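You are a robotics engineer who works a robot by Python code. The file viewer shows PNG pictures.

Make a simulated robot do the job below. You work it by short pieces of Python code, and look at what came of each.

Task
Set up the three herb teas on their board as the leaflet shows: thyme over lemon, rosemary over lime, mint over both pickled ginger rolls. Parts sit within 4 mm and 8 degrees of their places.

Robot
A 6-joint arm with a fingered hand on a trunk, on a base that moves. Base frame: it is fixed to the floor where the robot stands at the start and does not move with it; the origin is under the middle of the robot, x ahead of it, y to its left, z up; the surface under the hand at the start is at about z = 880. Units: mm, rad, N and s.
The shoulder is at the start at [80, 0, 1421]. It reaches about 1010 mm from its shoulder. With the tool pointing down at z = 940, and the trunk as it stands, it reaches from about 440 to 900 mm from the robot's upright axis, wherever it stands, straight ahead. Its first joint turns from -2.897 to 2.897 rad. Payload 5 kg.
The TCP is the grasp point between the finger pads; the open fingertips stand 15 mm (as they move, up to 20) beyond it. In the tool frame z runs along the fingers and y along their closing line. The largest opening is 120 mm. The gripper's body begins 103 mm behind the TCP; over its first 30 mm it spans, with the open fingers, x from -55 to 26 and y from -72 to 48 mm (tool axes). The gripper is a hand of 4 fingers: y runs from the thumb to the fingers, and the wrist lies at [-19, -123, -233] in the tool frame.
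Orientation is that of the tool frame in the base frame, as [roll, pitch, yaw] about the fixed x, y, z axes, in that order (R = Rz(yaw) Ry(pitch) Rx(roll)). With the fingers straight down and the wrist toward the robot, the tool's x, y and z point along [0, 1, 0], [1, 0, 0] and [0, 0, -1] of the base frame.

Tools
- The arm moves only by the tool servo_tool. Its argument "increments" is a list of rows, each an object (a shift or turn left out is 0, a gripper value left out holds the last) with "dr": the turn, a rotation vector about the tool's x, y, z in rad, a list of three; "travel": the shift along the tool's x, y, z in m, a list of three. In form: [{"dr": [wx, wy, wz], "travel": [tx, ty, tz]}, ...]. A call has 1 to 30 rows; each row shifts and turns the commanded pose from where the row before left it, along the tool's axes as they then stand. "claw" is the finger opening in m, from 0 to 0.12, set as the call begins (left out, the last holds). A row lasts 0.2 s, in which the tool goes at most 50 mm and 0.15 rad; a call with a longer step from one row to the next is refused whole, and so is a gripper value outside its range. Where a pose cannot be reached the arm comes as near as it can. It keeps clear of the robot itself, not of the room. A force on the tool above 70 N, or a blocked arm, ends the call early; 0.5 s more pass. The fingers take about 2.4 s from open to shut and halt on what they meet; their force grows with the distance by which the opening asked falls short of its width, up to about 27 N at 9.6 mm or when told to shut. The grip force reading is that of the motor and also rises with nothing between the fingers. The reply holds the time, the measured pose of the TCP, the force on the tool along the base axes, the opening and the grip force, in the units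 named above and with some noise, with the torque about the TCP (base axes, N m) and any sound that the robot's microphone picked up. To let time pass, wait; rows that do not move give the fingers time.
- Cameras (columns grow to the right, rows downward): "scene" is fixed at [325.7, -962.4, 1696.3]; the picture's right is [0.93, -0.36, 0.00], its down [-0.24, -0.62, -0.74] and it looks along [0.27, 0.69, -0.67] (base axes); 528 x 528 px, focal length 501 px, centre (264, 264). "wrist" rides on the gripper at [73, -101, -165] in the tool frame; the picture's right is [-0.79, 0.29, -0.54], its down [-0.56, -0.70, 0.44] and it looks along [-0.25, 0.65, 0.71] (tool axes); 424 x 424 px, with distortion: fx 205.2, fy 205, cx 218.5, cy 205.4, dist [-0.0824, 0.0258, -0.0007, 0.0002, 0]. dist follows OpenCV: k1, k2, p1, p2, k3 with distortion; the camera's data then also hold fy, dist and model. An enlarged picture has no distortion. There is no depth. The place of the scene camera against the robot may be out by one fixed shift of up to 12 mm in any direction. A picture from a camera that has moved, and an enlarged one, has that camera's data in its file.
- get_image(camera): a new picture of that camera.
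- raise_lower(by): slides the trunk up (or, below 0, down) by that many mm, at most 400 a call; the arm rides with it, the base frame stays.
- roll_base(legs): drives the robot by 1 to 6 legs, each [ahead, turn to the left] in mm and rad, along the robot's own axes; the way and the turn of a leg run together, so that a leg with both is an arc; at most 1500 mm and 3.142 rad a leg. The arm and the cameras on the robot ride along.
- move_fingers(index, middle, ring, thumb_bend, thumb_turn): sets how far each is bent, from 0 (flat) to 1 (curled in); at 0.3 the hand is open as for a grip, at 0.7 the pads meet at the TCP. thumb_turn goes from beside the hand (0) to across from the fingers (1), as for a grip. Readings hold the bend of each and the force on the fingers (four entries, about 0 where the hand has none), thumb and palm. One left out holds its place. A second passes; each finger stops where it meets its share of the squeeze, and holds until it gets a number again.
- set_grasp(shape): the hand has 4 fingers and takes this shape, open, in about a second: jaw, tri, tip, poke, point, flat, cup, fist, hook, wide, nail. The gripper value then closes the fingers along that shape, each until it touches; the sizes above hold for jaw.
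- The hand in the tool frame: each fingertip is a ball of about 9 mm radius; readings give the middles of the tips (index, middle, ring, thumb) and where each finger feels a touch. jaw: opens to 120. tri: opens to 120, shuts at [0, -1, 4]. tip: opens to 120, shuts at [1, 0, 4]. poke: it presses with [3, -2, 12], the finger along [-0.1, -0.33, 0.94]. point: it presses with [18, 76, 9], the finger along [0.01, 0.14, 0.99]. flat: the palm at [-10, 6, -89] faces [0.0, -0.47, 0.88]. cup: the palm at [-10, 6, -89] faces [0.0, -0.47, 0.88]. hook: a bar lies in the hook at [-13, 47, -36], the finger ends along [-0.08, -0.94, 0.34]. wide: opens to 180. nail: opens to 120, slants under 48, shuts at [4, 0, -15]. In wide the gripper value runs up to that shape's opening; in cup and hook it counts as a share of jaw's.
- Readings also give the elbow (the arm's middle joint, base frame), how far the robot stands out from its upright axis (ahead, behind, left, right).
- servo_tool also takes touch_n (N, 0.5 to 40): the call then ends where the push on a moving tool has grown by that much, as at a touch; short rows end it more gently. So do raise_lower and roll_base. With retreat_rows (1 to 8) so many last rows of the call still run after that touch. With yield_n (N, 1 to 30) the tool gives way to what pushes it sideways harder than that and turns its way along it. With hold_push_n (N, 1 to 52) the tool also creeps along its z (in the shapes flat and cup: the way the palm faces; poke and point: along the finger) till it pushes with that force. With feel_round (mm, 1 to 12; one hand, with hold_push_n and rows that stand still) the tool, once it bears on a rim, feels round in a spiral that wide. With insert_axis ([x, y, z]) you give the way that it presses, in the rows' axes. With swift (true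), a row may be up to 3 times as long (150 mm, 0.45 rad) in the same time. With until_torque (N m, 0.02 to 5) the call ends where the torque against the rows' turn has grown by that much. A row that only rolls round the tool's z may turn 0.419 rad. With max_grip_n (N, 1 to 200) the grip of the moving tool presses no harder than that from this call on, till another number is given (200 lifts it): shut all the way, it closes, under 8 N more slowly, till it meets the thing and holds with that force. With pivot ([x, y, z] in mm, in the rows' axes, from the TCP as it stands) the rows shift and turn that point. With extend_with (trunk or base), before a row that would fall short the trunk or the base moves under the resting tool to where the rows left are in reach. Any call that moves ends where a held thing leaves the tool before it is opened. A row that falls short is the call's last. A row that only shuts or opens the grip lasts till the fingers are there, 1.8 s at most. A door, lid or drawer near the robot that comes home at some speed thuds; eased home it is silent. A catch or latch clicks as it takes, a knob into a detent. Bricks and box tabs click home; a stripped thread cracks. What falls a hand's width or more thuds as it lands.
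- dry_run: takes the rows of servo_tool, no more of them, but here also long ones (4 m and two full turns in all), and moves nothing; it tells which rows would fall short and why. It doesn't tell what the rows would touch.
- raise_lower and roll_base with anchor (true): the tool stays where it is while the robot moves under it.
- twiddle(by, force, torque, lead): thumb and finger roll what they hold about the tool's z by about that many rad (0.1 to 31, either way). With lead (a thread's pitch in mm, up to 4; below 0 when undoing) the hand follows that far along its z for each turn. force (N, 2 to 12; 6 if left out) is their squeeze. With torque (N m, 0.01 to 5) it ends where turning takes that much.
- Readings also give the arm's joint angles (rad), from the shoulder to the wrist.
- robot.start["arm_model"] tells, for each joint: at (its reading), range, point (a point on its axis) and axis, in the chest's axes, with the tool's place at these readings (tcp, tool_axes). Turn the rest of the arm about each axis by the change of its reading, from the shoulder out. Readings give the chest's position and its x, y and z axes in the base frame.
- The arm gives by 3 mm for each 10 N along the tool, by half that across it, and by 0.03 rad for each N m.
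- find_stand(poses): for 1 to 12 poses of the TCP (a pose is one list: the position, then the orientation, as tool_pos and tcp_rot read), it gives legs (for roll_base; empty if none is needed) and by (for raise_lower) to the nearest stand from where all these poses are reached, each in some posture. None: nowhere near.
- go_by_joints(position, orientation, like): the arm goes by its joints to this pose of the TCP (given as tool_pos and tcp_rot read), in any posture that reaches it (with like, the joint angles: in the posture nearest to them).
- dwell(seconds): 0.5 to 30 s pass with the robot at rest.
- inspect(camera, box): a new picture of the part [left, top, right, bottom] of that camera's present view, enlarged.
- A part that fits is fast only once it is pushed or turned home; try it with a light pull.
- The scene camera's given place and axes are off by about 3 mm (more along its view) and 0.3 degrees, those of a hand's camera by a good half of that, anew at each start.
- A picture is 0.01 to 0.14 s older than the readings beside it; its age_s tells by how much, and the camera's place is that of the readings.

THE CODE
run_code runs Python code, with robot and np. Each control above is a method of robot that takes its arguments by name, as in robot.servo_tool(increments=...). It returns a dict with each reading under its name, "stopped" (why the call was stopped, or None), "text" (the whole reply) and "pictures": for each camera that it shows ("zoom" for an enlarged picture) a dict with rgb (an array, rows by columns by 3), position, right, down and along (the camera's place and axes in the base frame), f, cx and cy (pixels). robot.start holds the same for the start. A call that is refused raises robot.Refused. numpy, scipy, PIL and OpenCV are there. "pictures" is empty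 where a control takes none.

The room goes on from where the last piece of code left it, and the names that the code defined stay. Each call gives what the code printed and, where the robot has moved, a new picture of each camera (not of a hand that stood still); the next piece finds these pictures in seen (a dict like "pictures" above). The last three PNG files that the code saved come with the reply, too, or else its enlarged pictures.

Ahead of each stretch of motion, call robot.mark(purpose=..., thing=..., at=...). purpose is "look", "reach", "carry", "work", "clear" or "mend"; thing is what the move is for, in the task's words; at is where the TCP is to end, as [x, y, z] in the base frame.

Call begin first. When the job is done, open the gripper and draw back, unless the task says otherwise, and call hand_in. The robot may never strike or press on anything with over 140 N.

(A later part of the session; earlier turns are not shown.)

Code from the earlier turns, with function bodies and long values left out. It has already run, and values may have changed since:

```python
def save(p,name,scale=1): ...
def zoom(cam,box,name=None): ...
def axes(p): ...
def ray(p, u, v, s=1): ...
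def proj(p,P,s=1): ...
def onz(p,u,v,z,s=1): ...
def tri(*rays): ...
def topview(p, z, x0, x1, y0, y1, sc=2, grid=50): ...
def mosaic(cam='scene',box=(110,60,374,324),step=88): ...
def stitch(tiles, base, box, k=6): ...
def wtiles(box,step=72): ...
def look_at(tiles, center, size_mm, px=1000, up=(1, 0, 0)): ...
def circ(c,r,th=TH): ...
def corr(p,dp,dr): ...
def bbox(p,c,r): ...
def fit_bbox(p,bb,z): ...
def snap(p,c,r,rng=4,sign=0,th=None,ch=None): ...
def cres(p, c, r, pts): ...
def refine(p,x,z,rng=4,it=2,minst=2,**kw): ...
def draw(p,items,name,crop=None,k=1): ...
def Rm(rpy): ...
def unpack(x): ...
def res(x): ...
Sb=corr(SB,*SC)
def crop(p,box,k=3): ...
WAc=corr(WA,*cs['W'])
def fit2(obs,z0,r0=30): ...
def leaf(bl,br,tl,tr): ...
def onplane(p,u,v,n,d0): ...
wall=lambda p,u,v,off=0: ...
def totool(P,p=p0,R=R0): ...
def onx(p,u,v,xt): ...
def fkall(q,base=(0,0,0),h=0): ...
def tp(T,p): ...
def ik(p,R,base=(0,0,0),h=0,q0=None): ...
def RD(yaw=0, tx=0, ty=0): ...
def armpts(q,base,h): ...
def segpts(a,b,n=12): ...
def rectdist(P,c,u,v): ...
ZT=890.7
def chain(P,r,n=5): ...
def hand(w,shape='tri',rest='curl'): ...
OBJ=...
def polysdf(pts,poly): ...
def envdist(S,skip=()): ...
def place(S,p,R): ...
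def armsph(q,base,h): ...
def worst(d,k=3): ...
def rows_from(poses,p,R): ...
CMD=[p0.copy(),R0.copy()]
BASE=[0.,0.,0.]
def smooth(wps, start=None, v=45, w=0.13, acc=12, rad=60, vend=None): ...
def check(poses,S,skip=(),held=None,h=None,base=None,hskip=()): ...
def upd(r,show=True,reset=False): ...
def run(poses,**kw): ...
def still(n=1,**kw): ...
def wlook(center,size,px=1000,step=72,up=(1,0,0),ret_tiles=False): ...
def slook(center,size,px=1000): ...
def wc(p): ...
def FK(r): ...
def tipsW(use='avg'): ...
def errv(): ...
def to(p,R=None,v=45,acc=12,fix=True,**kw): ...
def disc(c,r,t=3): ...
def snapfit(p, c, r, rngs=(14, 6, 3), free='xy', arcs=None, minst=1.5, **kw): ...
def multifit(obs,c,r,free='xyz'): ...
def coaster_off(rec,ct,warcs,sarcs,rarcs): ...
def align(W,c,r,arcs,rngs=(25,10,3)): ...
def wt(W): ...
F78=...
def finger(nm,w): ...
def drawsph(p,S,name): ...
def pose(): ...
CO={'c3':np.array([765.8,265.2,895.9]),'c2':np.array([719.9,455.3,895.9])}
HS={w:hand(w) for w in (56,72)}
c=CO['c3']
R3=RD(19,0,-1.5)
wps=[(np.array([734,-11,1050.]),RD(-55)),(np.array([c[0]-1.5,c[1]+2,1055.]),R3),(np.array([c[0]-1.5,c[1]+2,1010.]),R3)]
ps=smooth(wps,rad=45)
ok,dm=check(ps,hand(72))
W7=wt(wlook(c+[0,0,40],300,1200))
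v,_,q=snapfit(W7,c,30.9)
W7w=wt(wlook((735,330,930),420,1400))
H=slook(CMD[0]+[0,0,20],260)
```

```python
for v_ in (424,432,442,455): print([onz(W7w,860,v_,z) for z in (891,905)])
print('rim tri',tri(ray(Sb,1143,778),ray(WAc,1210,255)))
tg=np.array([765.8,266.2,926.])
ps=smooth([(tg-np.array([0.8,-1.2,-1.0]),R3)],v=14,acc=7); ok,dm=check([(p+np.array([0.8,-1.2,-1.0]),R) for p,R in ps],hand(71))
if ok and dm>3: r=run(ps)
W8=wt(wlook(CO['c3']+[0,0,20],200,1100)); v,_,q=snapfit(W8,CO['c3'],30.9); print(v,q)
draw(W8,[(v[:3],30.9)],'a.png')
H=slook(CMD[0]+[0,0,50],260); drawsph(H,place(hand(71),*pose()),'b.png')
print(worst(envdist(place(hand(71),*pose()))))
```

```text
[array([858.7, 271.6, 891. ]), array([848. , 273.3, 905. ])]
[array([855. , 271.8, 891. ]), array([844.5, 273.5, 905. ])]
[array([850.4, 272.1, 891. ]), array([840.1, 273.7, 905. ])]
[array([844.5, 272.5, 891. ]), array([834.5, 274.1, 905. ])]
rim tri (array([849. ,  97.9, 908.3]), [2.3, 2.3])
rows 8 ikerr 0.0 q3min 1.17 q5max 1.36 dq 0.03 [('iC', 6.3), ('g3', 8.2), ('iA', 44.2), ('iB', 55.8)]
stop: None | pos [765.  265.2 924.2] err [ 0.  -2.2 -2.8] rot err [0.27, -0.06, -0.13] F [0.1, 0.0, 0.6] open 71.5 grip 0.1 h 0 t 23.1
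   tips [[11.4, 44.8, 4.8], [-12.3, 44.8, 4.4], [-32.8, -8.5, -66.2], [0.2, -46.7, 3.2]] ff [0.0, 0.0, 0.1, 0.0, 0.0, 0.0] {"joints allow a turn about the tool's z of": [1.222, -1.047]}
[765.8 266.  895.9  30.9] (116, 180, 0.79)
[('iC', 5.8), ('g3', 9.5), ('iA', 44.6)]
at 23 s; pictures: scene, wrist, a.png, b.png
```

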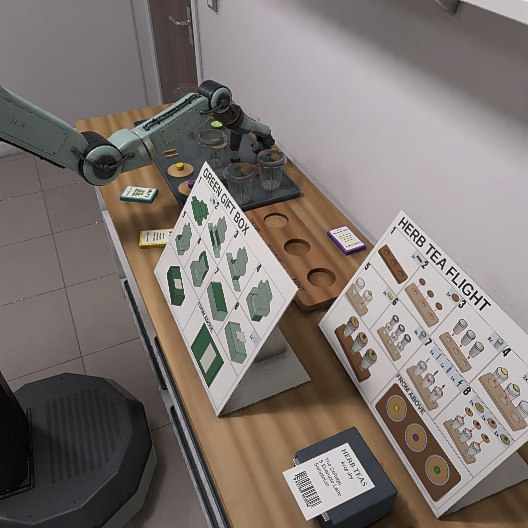

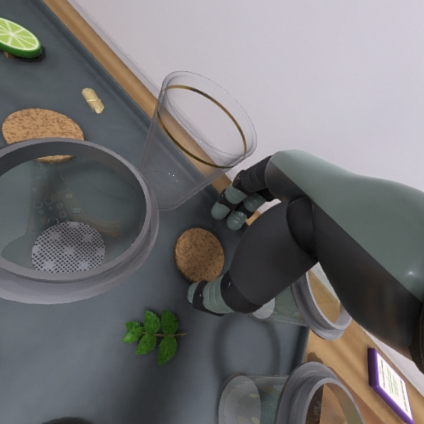

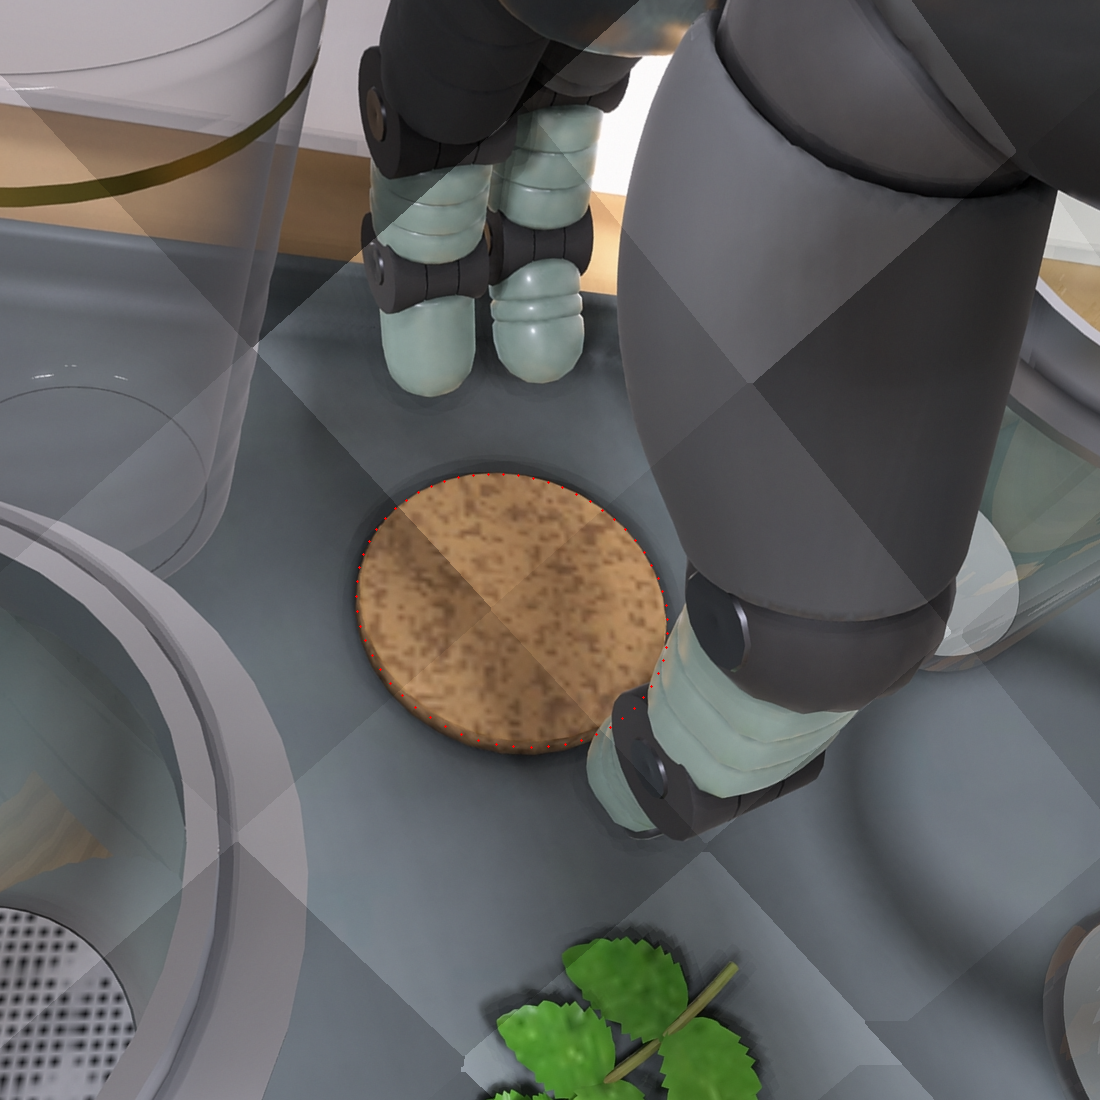

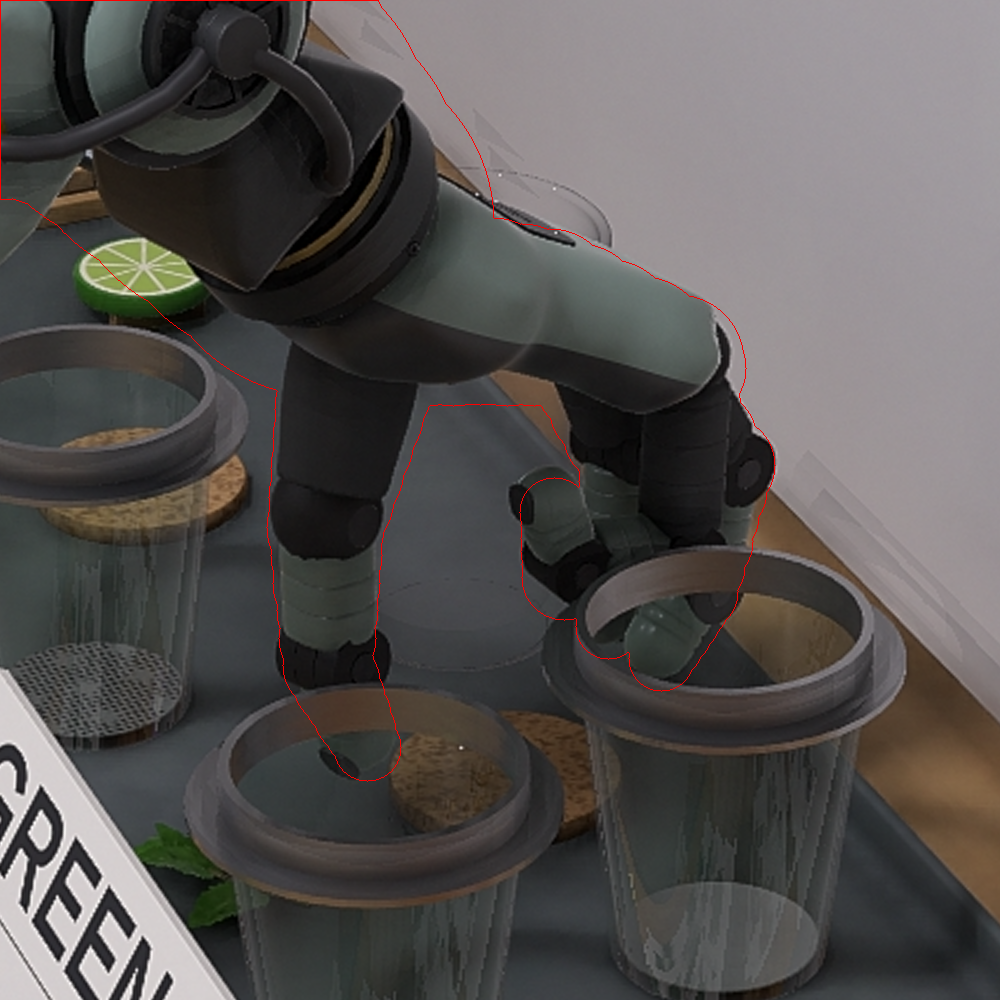

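```python
r=to([766.6,266.4,898.],v=4,touch_n=2.0)
print(r['text'][:700])
W9=wt(wlook(CO['c3']+[0,0,10],140,1000)); save(W9,'a.png')
H=slook(CMD[0]+[0,0,50],260); drawsph(H,place(hand(71),*pose()),'b.png')
```

```text
stop: stopped in row 7: the force on the tool changed by as much as was asked; the commanded pose now lies on the row's line, as far along as the tool got | pos [765.7 267.9 900.4] err [0. 0. 0.] rot err [0.0, 0.0, 0.0] F [0.1, 0.1, 0.4] open 71.5 grip 0.0 h 0 t 25.3
   tips [[11.4, 44.8, 4.8], [-11.2, 45.0, 5.0], [-32.8, -8.5, -66.2], [0.2, -46.7, 3.2]] ff [0.0, 0.4, 0.1, 0.1, 0.0, 0.1] {'touch': [None, [-8.6, 43.7, 15.1], None, None], "joints allow a turn about the tool's z of": [1.222, -0.873], 'stopped in row 7': "the force on the tool changed by as much as was asked; the commanded pose now lies on the row's line, as far along as the tool got"}
time_s: 25.3
tool_pos: [765.7, 267.9, 900.4]
tcp_rot: [3.138, 0.022, 1.9]
contact_force: [0.1, 0.1, 0.4]
torque: [0.03, -0.07, -0.01]
opening: 71.5
gripper_force: 0.0
shape: tri
bend: [0.46, 0.46, 0.95, 0.46, 0.99]
finger forces: [0.0, 0.4, 0.1, 0.1, 0.0, 0.1]
fingertips: [[11.4, 44.8, 4.8], [-11.2, 45.0, 5.0], [-32.8, -8.5, -66.2], [0.2, -46.7, 3.2]]
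touch: [-, [-8.6, 43.7, 15.1], -, -]
joint angles: [-0.358, 0.63, 0.0, 1.112, -0.037, -1.093, 0.026]
elbow: [330.7, 95.5, 1114.8]
joints allow a turn about the tool's z of: [1.222, -0.873]
trunk travel left (down, up): [-700.0, 140.0]
robot x, y, heading: [1.5, -0.5, 0.001]
stands out: [852.0, 296.0, 338.0, 338.0]
chest position: [-0.6, 0.7, 14
at 25 s; pictures: scene, wrist, a.png, b.png
```

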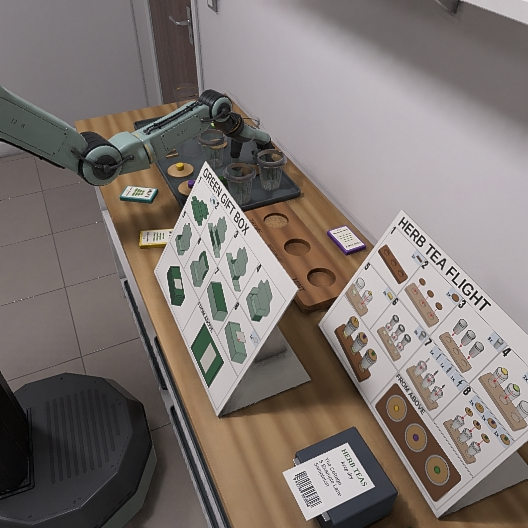

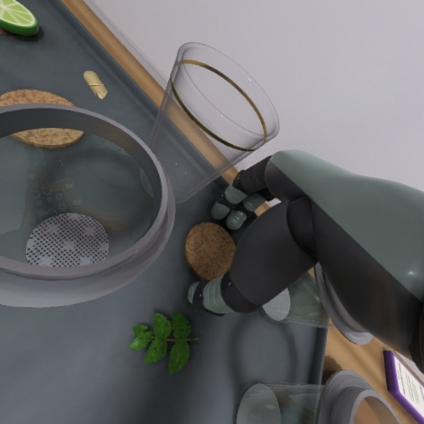

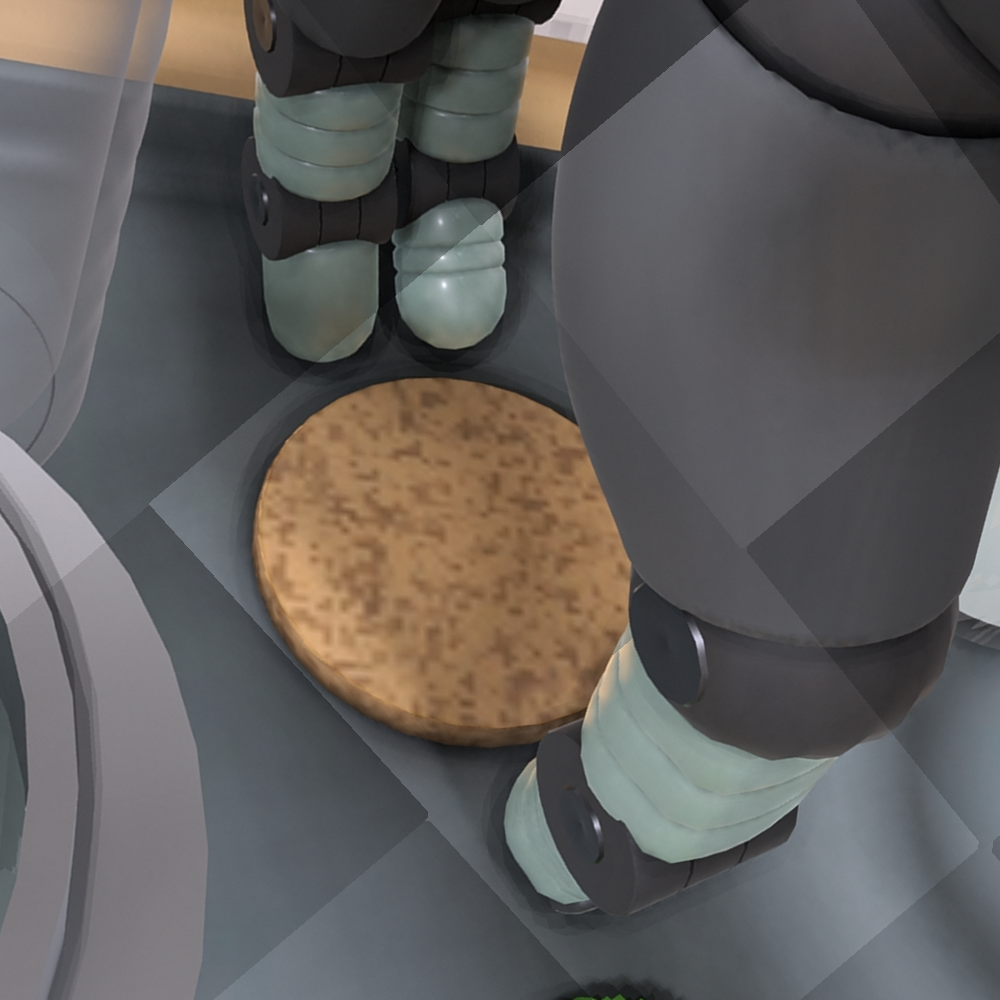

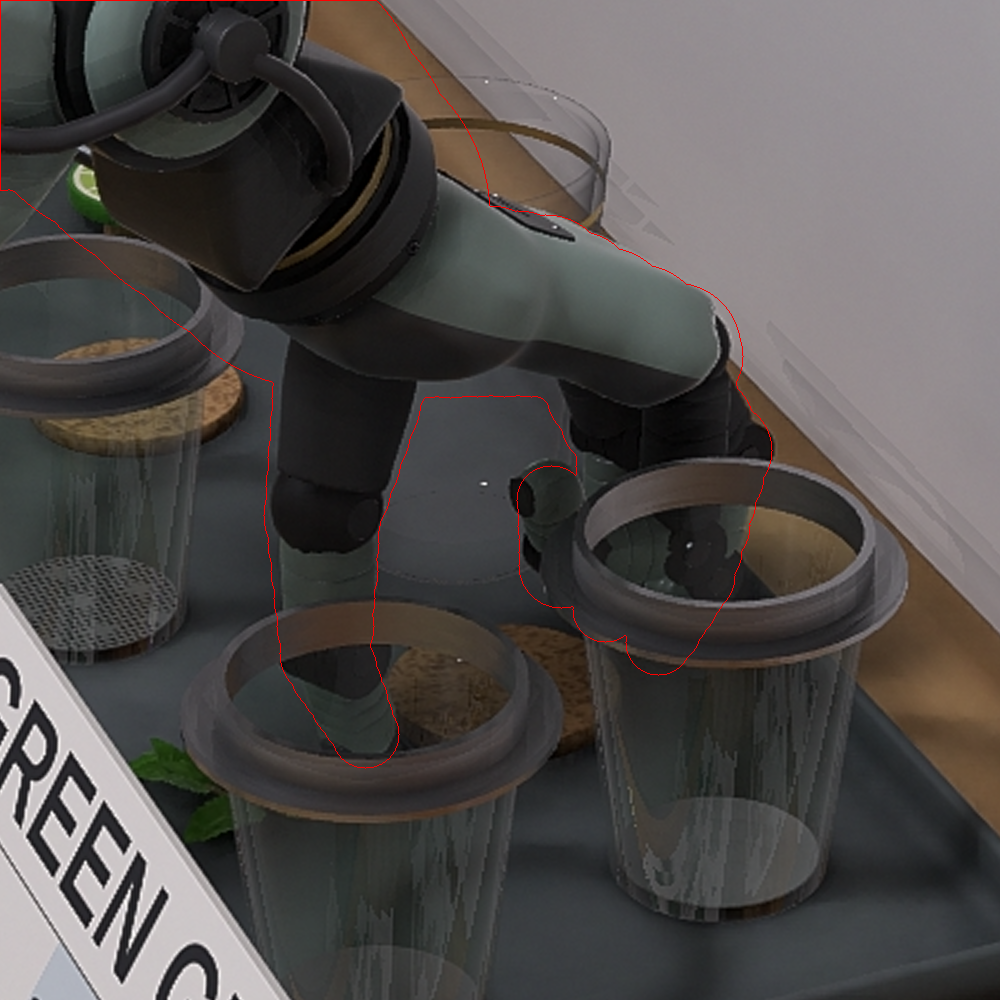

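```python
r=still(1,claw=0.045,max_grip_n=6)
W9=wt(wlook(CO['c3']+[0,0,10],140,1000)); save(W9,'a.png')
```

```text
stop: None | pos [765.7 268.8 901. ] err [0.  0.9 0.6] rot err [0.05, 0.02, 0.17] F [-0.4, -0.3, 3.4] open 52.5 grip 5.0 h 0 t 26.4
   tips [[12.3, 36.2, 5.0], [-11.7, 35.7, 3.8], [-33.2, -8.2, -71.1], [0.1, -34.1, 3.1]] ff [1.3, 0.7, 0.0, 0.0, 2.1, 0.0] {'mean force': [-0.33, 0.1, 1.07], 'touch': [[9.7, 29.9, 10.3], [-9.9, 29.3, 10.9], None, [1.7, -30.7, 9.9]], "joints allow a turn about the tool's z of": [1.222, -0.873]}
at 26 s; pictures: scene, wrist, a.png
```

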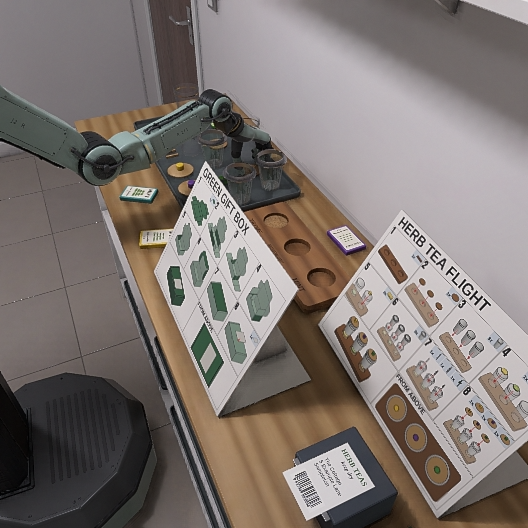

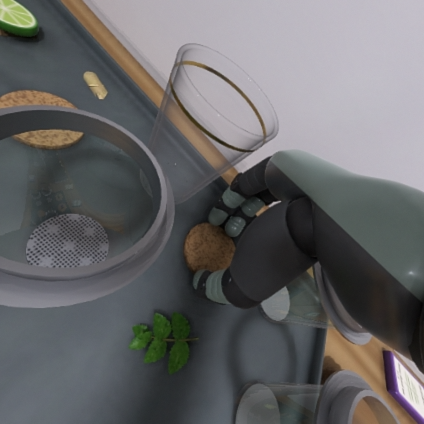

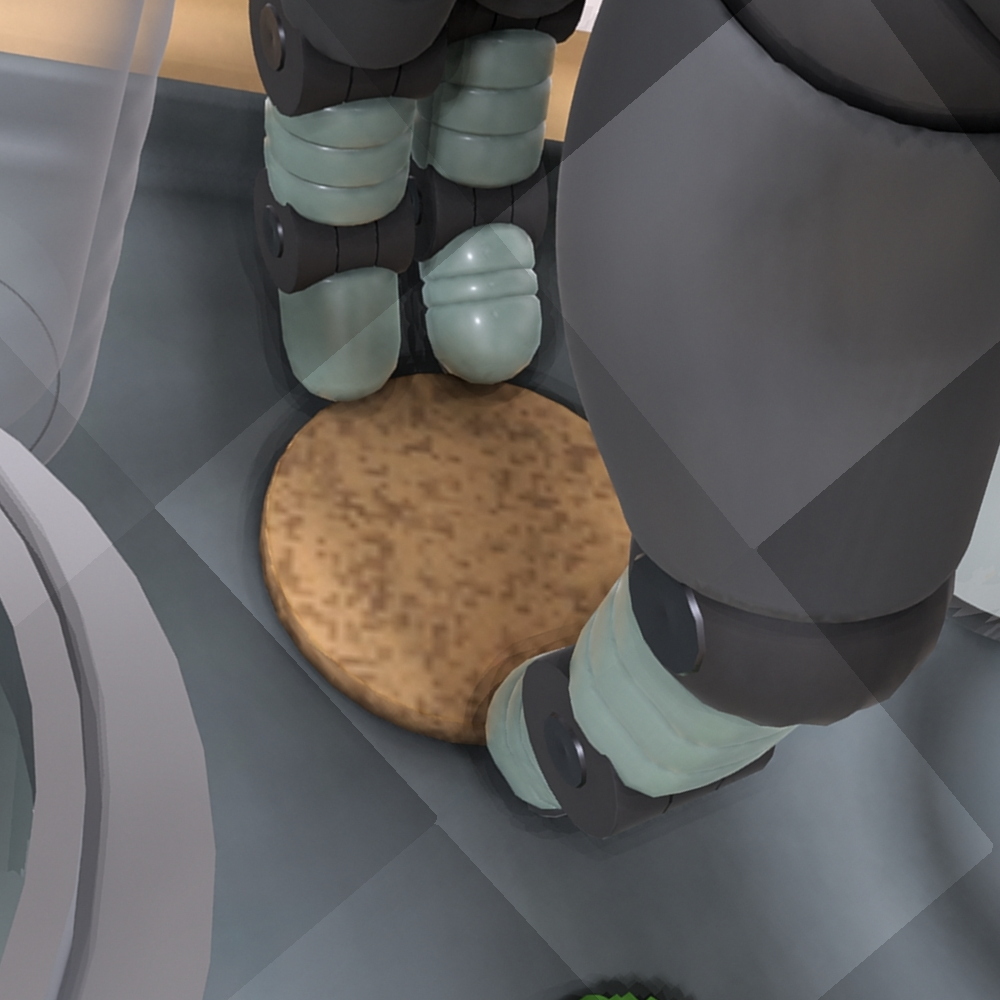

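```python
robot.mark(purpose='carry',thing='cork coaster',at=[748,-245,926])
r=to(np.array([765.7,267.3,913.]),v=4,acc=3)
W9=wt(wlook(CO['c3']+[0,0,10],140,1000)); save(W9,'a.png')
H=slook(CMD[0]+[0,0,0],140); save(H,'b.png')
```

```text
stop: stopped in row 5: the held thing left the tool; the commanded pose is now the measured one | pos [767.6 265.3 912.6] err [0. 0. 0.] rot err [0.0, 0.0, 0.0] F [0.7, 0.7, 0.3] open 44.6 grip 0.1 h 0 t 28.1
   tips [[10.9, 31.3, 5.2], [-12.1, 31.6, 5.7], [-33.2, -8.5, -65.1], [0.4, -32.9, 3.6]] ff [0.1, 0.1, 0.0, 0.0, 0.0, 0.0] {"joints allow a turn about the tool's z of": [1.222, -1.047], 'stopped in row 5': 'the held thing left the tool; the commanded pose is now the measured one'}
at 28 s; pictures: scene, wrist, a.png, b.png
```

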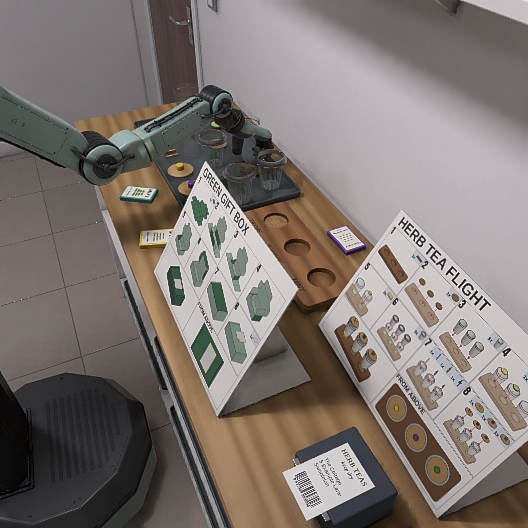

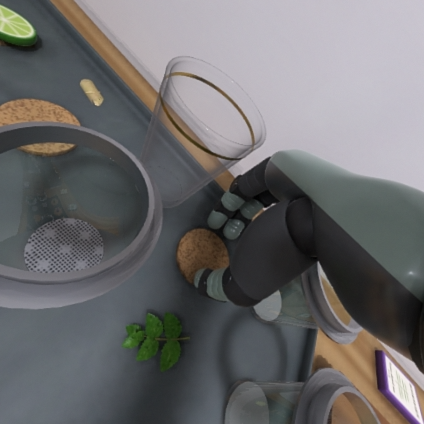

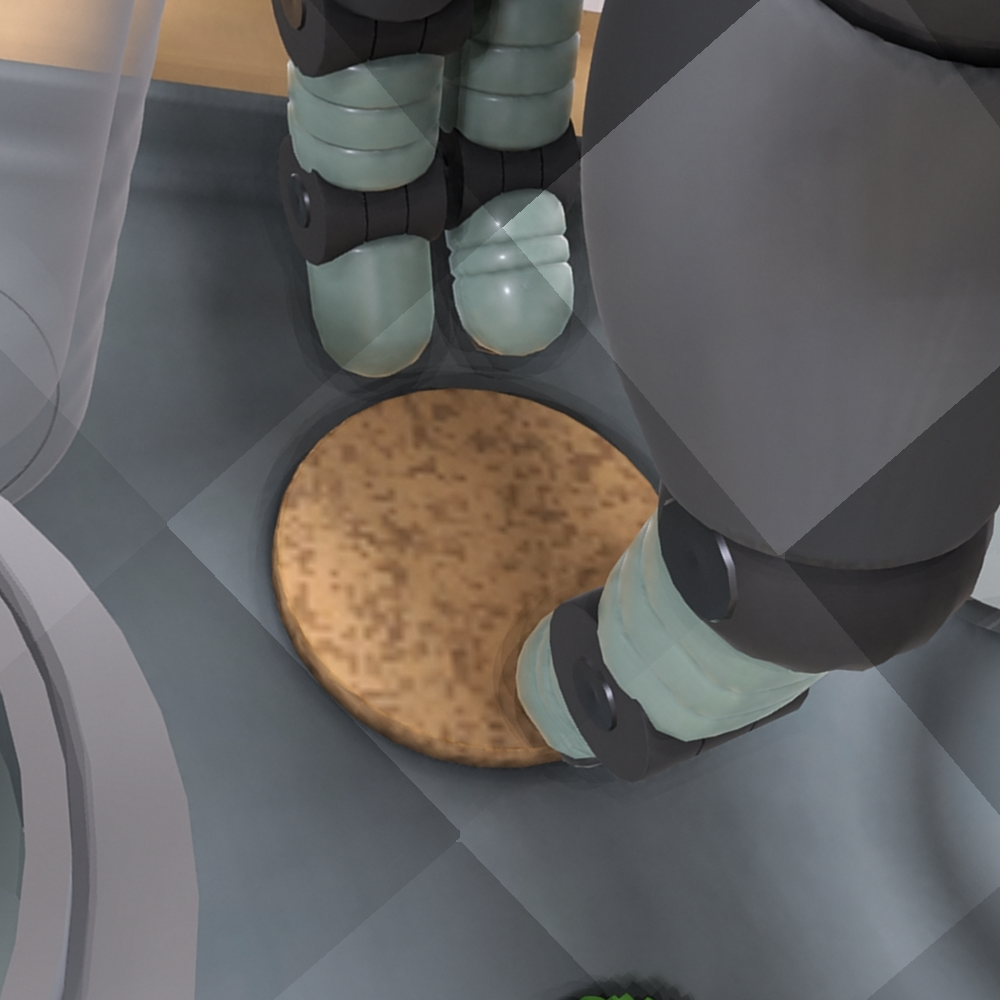

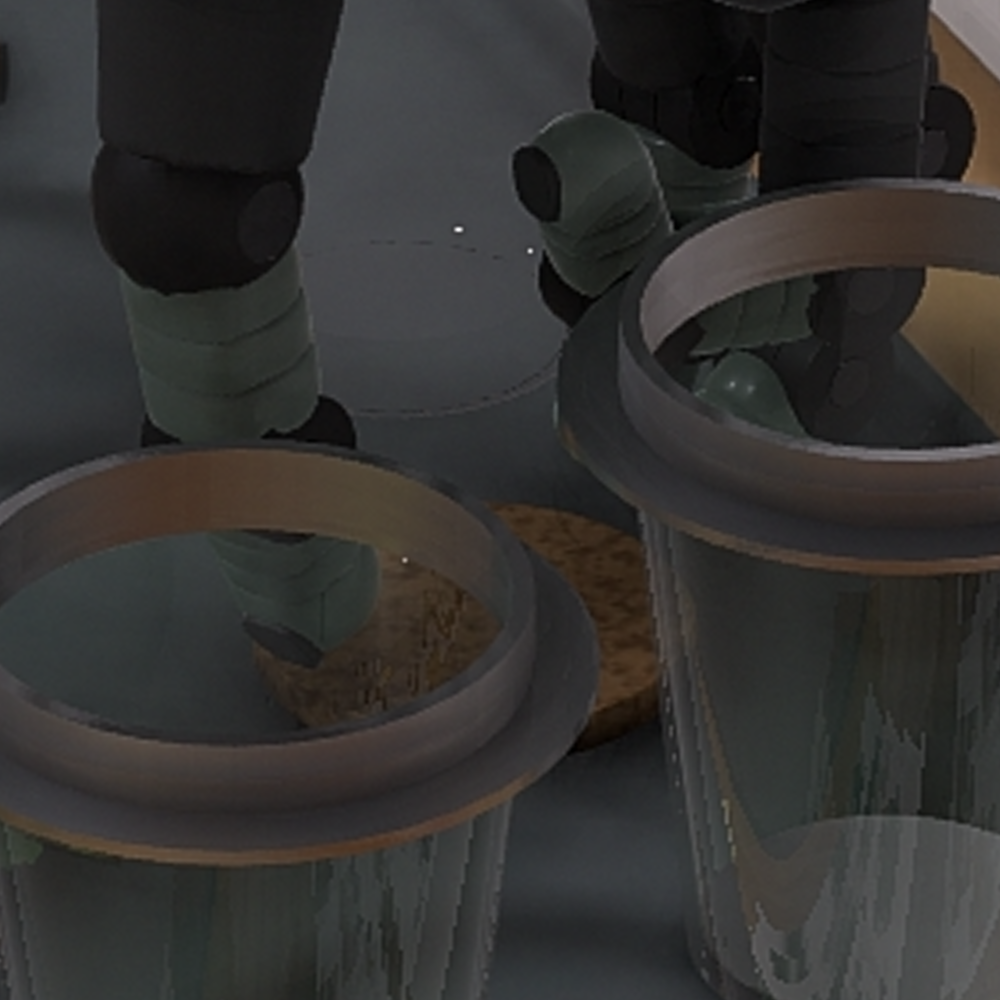

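```python
v,_,q=snapfit(W9,CO['c3']-[0,0,2.5],30.9,rngs=(25,10,3),arcs=[(-50,170)]); print(v,q)
v2,_,q=snapfit(W8,CO['c3']-[0,0,2.5],30.9,rngs=(25,10,3),arcs=[(-50,170)]); print(v2,q)
robot.mark(purpose='mend',thing='cork coaster',at=[766,266,900])
R3=RD(19,-1.7,-0.8)
ps=[(np.array([766.5,266.0,z]),R3) for z in (912.6,912,910)]
r=run(ps,claw=0.070)
r=run([(np.array([766.5,266.0,z]),R3) for z in (907,904,902,900,898,896)],touch_n=4)
r=still(3,hold_push_n=4)
```

```text
[765.  263.4 893.4  30.9] (125, 147, 0.55)
[767.9 265.4 893.4  30.9] (131, 147, 0.54)
stop: None | pos [765.8 268.1 911.6] err [-0.7  2.1  1.6] rot err [0.14, 0.11, -0.23] F [0.2, -0.3, 0.8] open 67.6 grip 0.0 h 0 t 29.1
   tips [[10.9, 44.0, 5.9], [-11.3, 44.2, 4.8], [-33.2, -8.5, -65.1], [0.3, -45.5, 3.4]] ff [0.0, 0.0, 0.1, 0.0, 0.1, 0.1] {"joints allow a turn about the tool's z of": [1.222, -1.047]}
stop: stopped in row 6: the force on the tool changed by as much as was asked; the commanded pose now lies on the row's line, as far along as the tool got | pos [765.7 267.3 901.1] err [0. 0. 0.] rot err [0.0, 0.0, 0.0] F [0.3, -0.3, 0.8] open 67.6 grip 0.1 h -0 t 30.8
   tips [[10.9, 44.0, 5.9], [-11.3, 44.2, 4.8], [-33.2, -8.5, -65.1], [0.3, -45.5, 3.4]] ff [0.0, 0.0, 0.0, 0.0, 0.8, 0.0] {'touch': [None, None, None, [4.1, -51.0, 14.5]], "joints allow a turn about the tool's z of": [1.222, -1.047], 'stopped in row 6': "the force on the tool changed by as much as was asked; the commanded pose now lies on the row's line, as far along as the tool got"}
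stop: None | pos [765.8 267.2 901.2] err [ 0.1 -0.1  0.1] rot err [-0.02, 0.24, 0.05] F [-0.3, -0.4, 4.1] open 70.6 grip 0.1 h -1 t 31.9
   tips [[10.9, 44.0, 5.9], [-11.3, 44.2, 4.8], [-33.2, -8.5, -65.1], [0.1, -45.0, 3.9]] ff [0.1, 0.1, 0.1, 0.1, 3.6, 0.1] {'mean force': [0.09, -0.12, 3.71], 'touch': [None, None, None, [4.8, -52.0, 15.2]], "joints allow a turn about the tool's z of": [1.222, -1.047]}
at 32 s; pictures: scene, wrist
```

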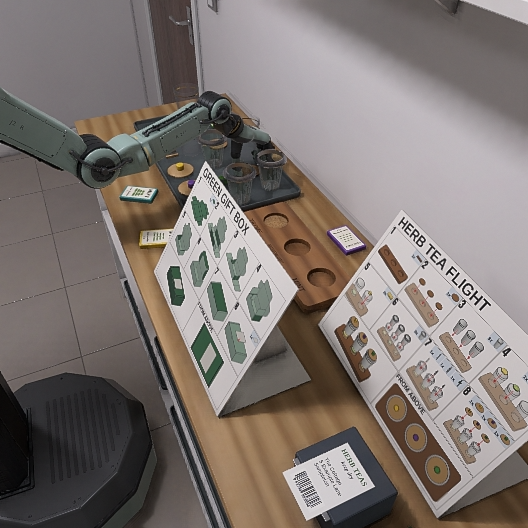

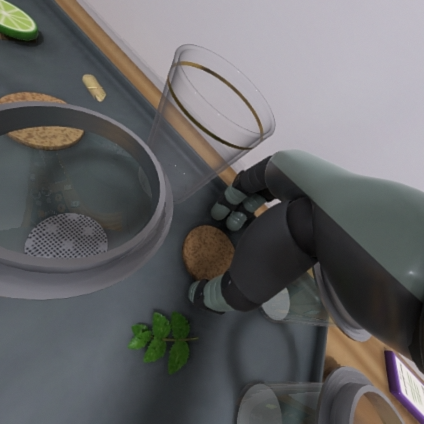

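```python
Wn=wt(wlook(CO['c3']+[0,0,10],140,1000)); save(Wn,'a.png')
c=np.array([765.5,264.0])
for n in OBJ: OBJ[n][3]=889.0
for yaw in (10,15,20,25,30):
  for ty in (0,-3,-6):
    R=RD(yaw,0,ty); out=[]
    for z in (895,888,882):
        p=np.array([*c,z])-R@np.array([4,0,0]); out.append(worst(envdist(place(hand(70,'tip'),p,R)),2))
    print(yaw,ty,out)
p,R=pose()
for dz in (20,30,45): print(dz,worst(envdist(place(hand(120,'tri'),p+[0,0,dz],R)),2))
```

```text
10 0 [[('iC', -2.8), ('g3', 20.5)], [('iC', -4.1), ('g3', 21.2)], [('iC', -7.7), ('g3', 21.9)]]
10 -3 [[('iC', 0.3), ('g3', 15.3)], [('iC', 0.1), ('g3', 16.0)], [('iC', -2.5), ('g3', 16.7)]]
10 -6 [[('iC', 4.0), ('g3', 10.2)], [('iC', 4.6), ('g3', 10.9)], [('iC', 2.8), ('g3', 11.6)]]
15 0 [[('iC', 1.0), ('g3', 18.3)], [('iC', -0.9), ('g3', 19.1)], [('iC', -5.0), ('g3', 19.7)]]
15 -3 [[('iC', 4.1), ('g3', 13.2)], [('iC', 4.0), ('g3', 14.0)], [('iC', 0.2), ('g3', 14.6)]]
15 -6 [[('iC', 7.7), ('g3', 8.2)], [('iC', 8.3), ('g3', 8.9)], [('iC', 5.5), ('g3', 9.6)]]
20 0 [[('iC', 5.2), ('g3', 16.3)], [('iC', 1.1), ('g3', 17.0)], [('iC', -2.6), ('g3', 17.6)]]
20 -3 [[('iC', 8.2), ('g3', 11.3)], [('iC', 6.7), ('g3', 12.0)], [('iC', 2.4), ('g3', 12.7)]]
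20 -6 [[('g3', 6.4), ('iC', 11.3)], [('g3', 7.2), ('iC', 11.6)], [('iC', 7.6), ('g3', 7.8)]]
25 0 [[('iC', 7.2), ('g3', 14.3)], [('iC', 2.6), ('g3', 15.1)], [('iC', -1.1), ('g3', 15.7)]]
25 -3 [[('iC', 8.6), ('g3', 9.6)], [('iC', 8.2), ('g3', 10.3)], [('iC', 4.6), ('g3', 10.9)]]
25 -6 [[('g3', 4.9), ('iC', 10.8)], [('g3', 5.6), ('iC', 13.5)], [('g3', 6.3), ('iC', 9.7)]]
30 0 [[('iC', 7.2), ('g3', 12.5)], [('iC', 4.1), ('g3', 13.3)], [('iC', -0.1), ('g3', 13.9)]]
30 -3 [[('g3', 8.0), ('iC', 8.5)], [('g3', 8.8), ('iC', 9.4)], [('iC', 5.7), ('g3', 9.4)]]
30 -6 [[('g3', 3.7), ('iC', 10.6)], [('g3', 4.4), ('iC', 14.5)], [('g3', 5.1), ('iC', 11.1)]]
20 [('iC', 7.4), ('g3', 8.8)]
30 [('iC', 6.6), ('g3', 8.5)]
45 [('g3', 9.0), ('iC', 12.4)]
at 32 s; pictures: a.png
```

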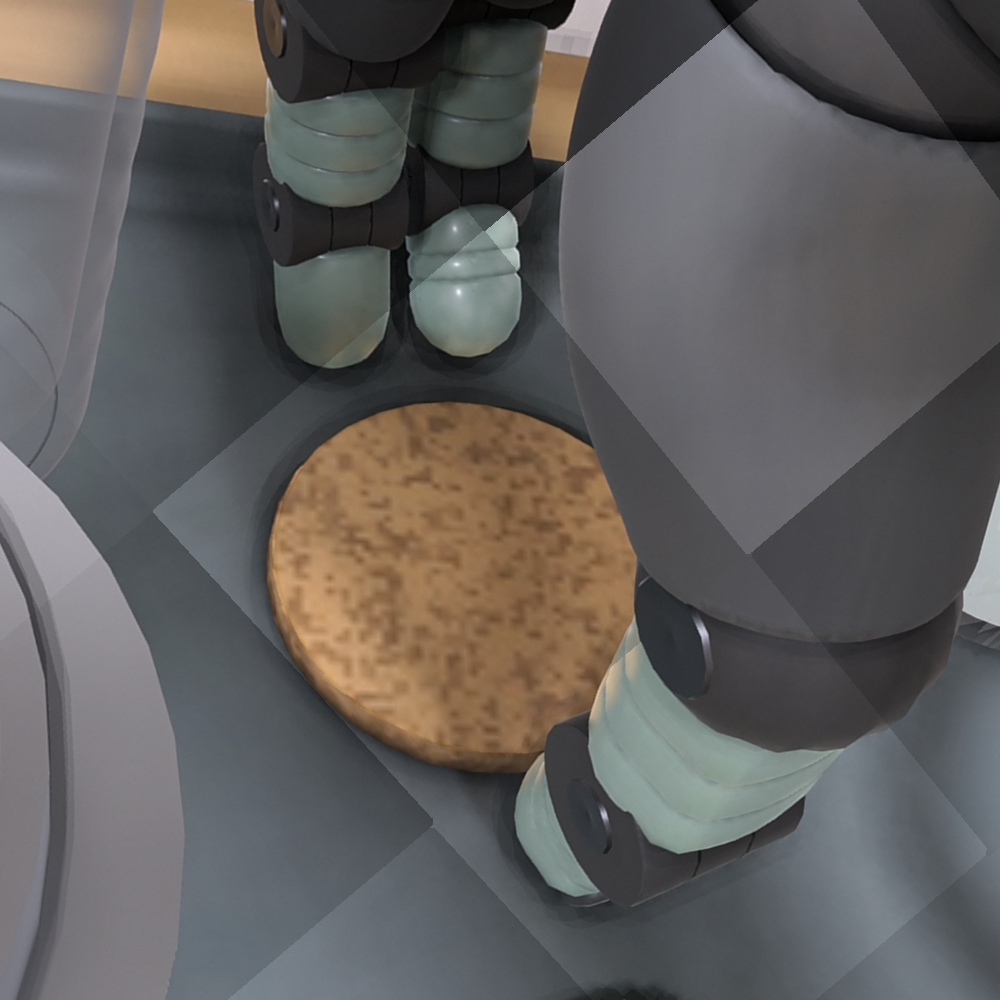

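```python
R3=RD(21,0,-3)
pp=np.array([765.5,264.0,932.])-R3@np.array([3,0,0])+[0,1,0]
ps=smooth([(pp,R3)],v=12,acc=6); ok,dm=check(ps,hand(70))
print(worst(envdist(place(hand(120,'tri'),pp,R3))),worst(envdist(place(hand(120,'tip'),pp,R3))))
if ok and dm>3:
    r=run(ps)
    r=upd(robot.set_grasp(shape='nail'))
    r=still(1,claw=0.068); print(r['bend'])
H=slook(CMD[0]+[0,0,30],200); draw(H,[(t,0) for t in tipsW()],'b.png')
Wn=wt(wlook(CMD[0],160,1000)); draw(Wn,[(t,0) for t in tipsW()],'a.png')
```

```text
rows 5 ikerr 0.0 q3min 1.14 q5max 1.18 dq 0.03 [('iC', 3.9), ('g3', 8.0), ('iA', 39.6), ('iB', 50.2)]
[('iC', 4.1), ('g3', 9.0), ('iA', 48.8)] [('iC', 4.1), ('g3', 9.0), ('iA', 48.8)]
stop: None | pos [766.9 263.3 931.9] err [ 0.3  1.1 -0.3] rot err [-0.07, -0.25, -0.12] F [-0.8, -0.7, -0.6] open 68.9 grip 0.0 h -1 t 33.2
   tips [[10.9, 44.0, 5.9], [-11.3, 44.2, 4.8], [-33.2, -8.5, -65.1], [-0.1, -45.1, 2.5]] ff [0.0, 0.1, 0.0, 0.1, 0.0, 0.0] {"joints allow a turn about the tool's z of": [1.222, -1.047]}
stop: None | pos [767.  263.3 931.7] err [ 0.4  1.1 -0.5] rot err [-0.07, -0.25, -0.12] F [0.1, -0.5, 0.5] open 112.4 grip 0.1 h -2 t 34.1
   tips [[1.6, 65.8, 3.4], [-12.2, -4.0, -54.0], [-33.2, -8.5, -65.1], [0.2, -68.4, 1.9]] ff [0.0, 0.1, 0.1, 0.1, 0.0, 0.0] {}
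stop: None | pos [767.  263.3 931.6] err [ 0.4  1.1 -0.6] rot err [-0.09, -0.19, -0.12] F [0.2, 0.5, -0.1] open 70.7 grip 2.2 h -2 t 35.6
   tips [[0.1, 40.6, 2.4], [-11.4, -4.1, -56.2], [-32.9, -7.7, -65.7], [0.2, -43.3, 1.7]] ff [0.1, 0.0, 0.0, 0.1, 0.0, 0.0] {'mean force': [0.3, 0.06, -0.13], "joints allow a turn about the tool's z of": [1.222, -1.047]}
[0.48, 0.93, 0.95, 0.47, 1.0]
at 36 s; pictures: scene, wrist, b.png, a.png
```

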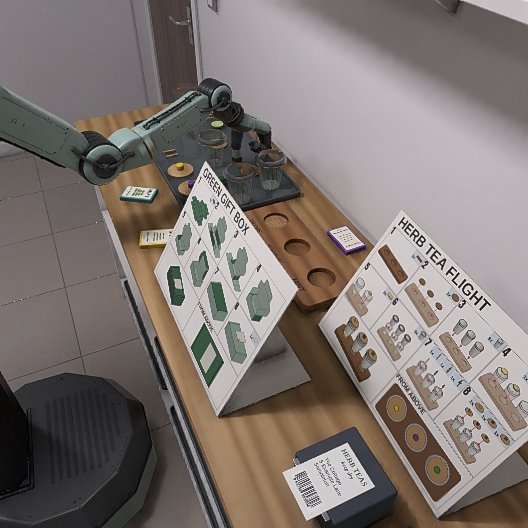

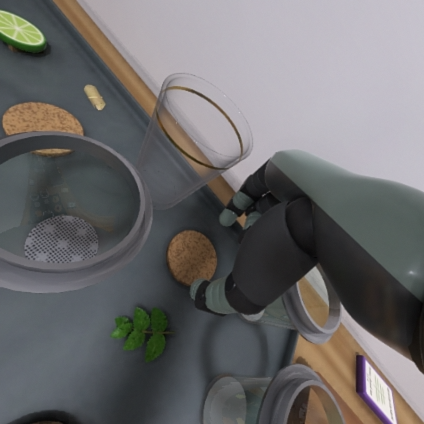

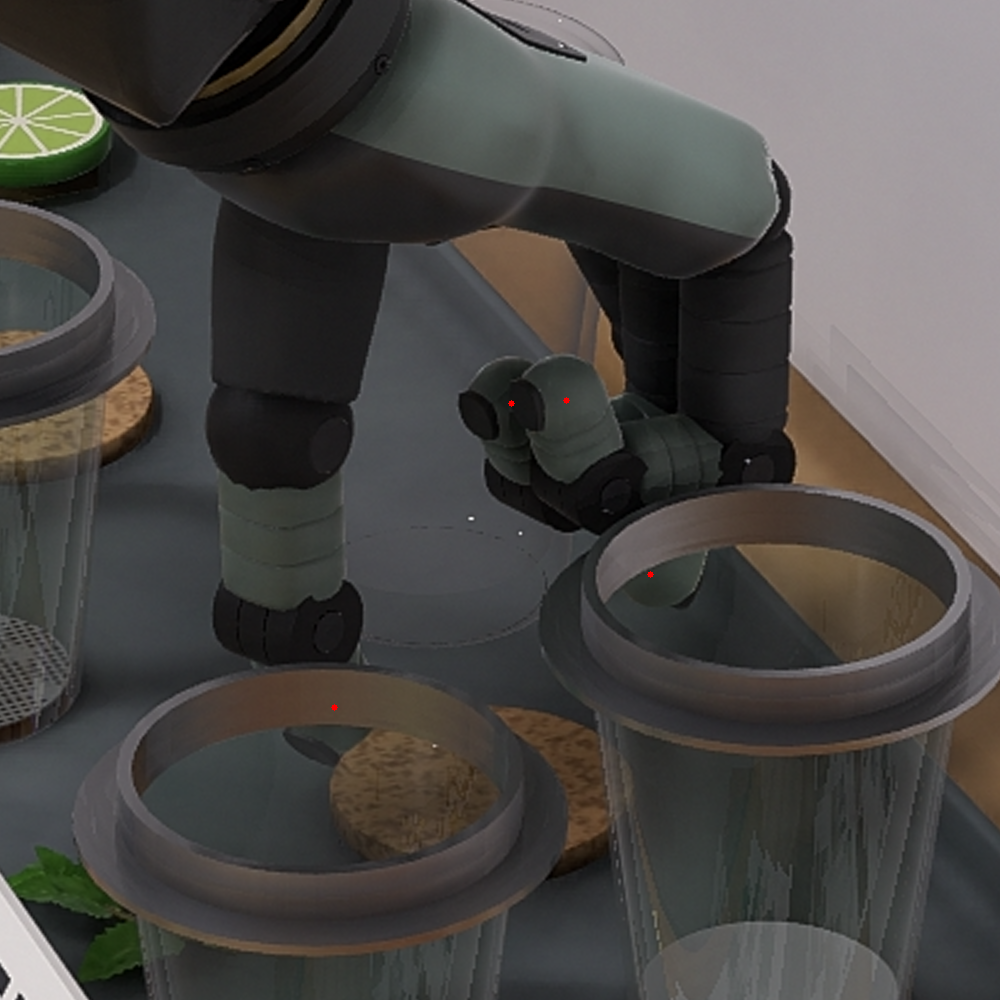

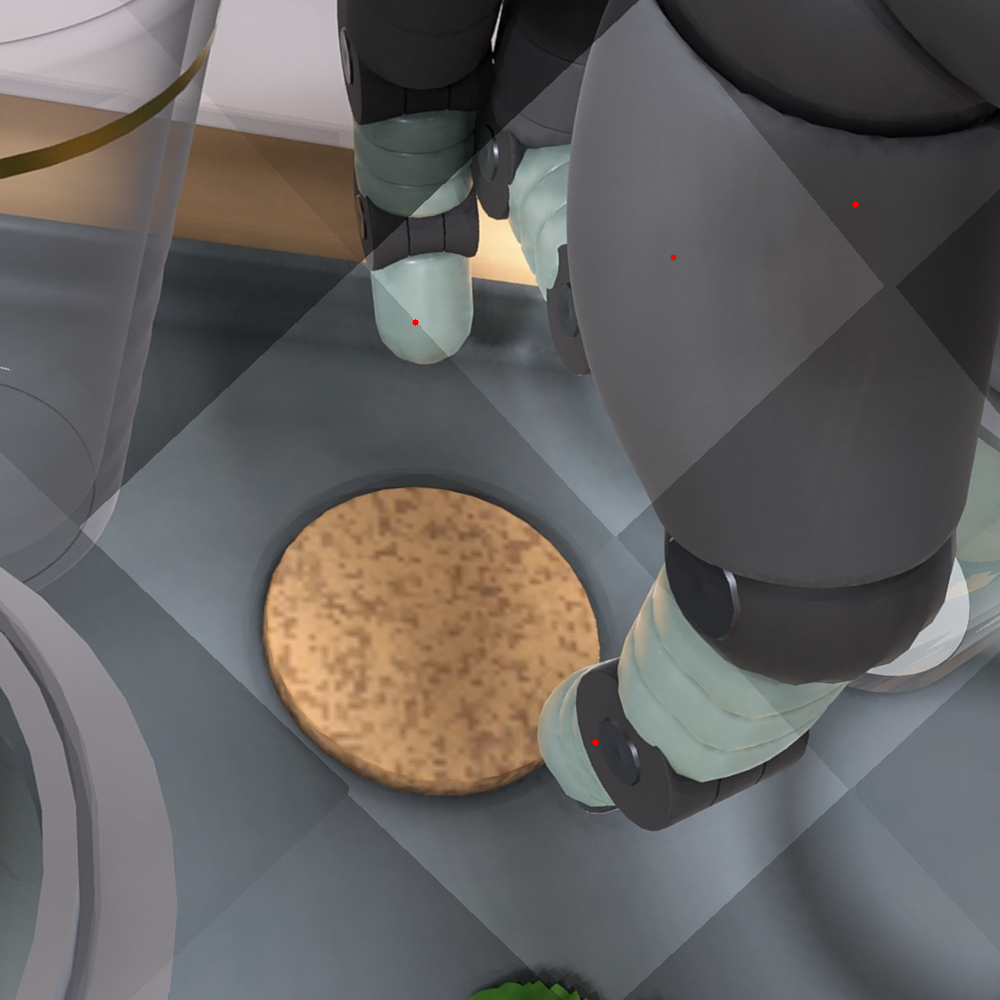

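```python
r=still(1,claw=0.055); print(r['bend'])
H=slook(CMD[0]+[0,0,10],130); draw(H,[(t,0) for t in tipsW()],'b.png')
Wn=wt(wlook(CMD[0],130,1000)); draw(Wn,[(t,0) for t in tipsW()],'a.png')
v,_,q=snapfit(Wn,[765.5,264,893.4],30.9,rngs=(25,10,3),arcs=[(-50,170)]); print(v,q)
```

```text
stop: None | pos [767.  263.4 931.6] err [ 0.4  1.2 -0.6] rot err [-0.09, -0.19, -0.12] F [-0.3, -0.2, 0.4] open 54.5 grip 0.0 h -2 t 37.0
   tips [[1.3, 36.2, -8.5], [-10.7, -4.3, -55.6], [-33.4, -8.4, -64.9], [1.5, -37.3, -10.8]] ff [0.1, 0.0, 0.0, 0.1, 0.0, 0.0] {'mean force': [0.02, 0.05, 0.22], "joints allow a turn about the tool's z of": [1.222, -1.047]}
[0.58, 0.93, 0.95, 0.42, 1.0]
[765.4 265.2 893.4  30.9] (140, 147, 0.58)
at 37 s; pictures: scene, wrist, b.png, a.png
```

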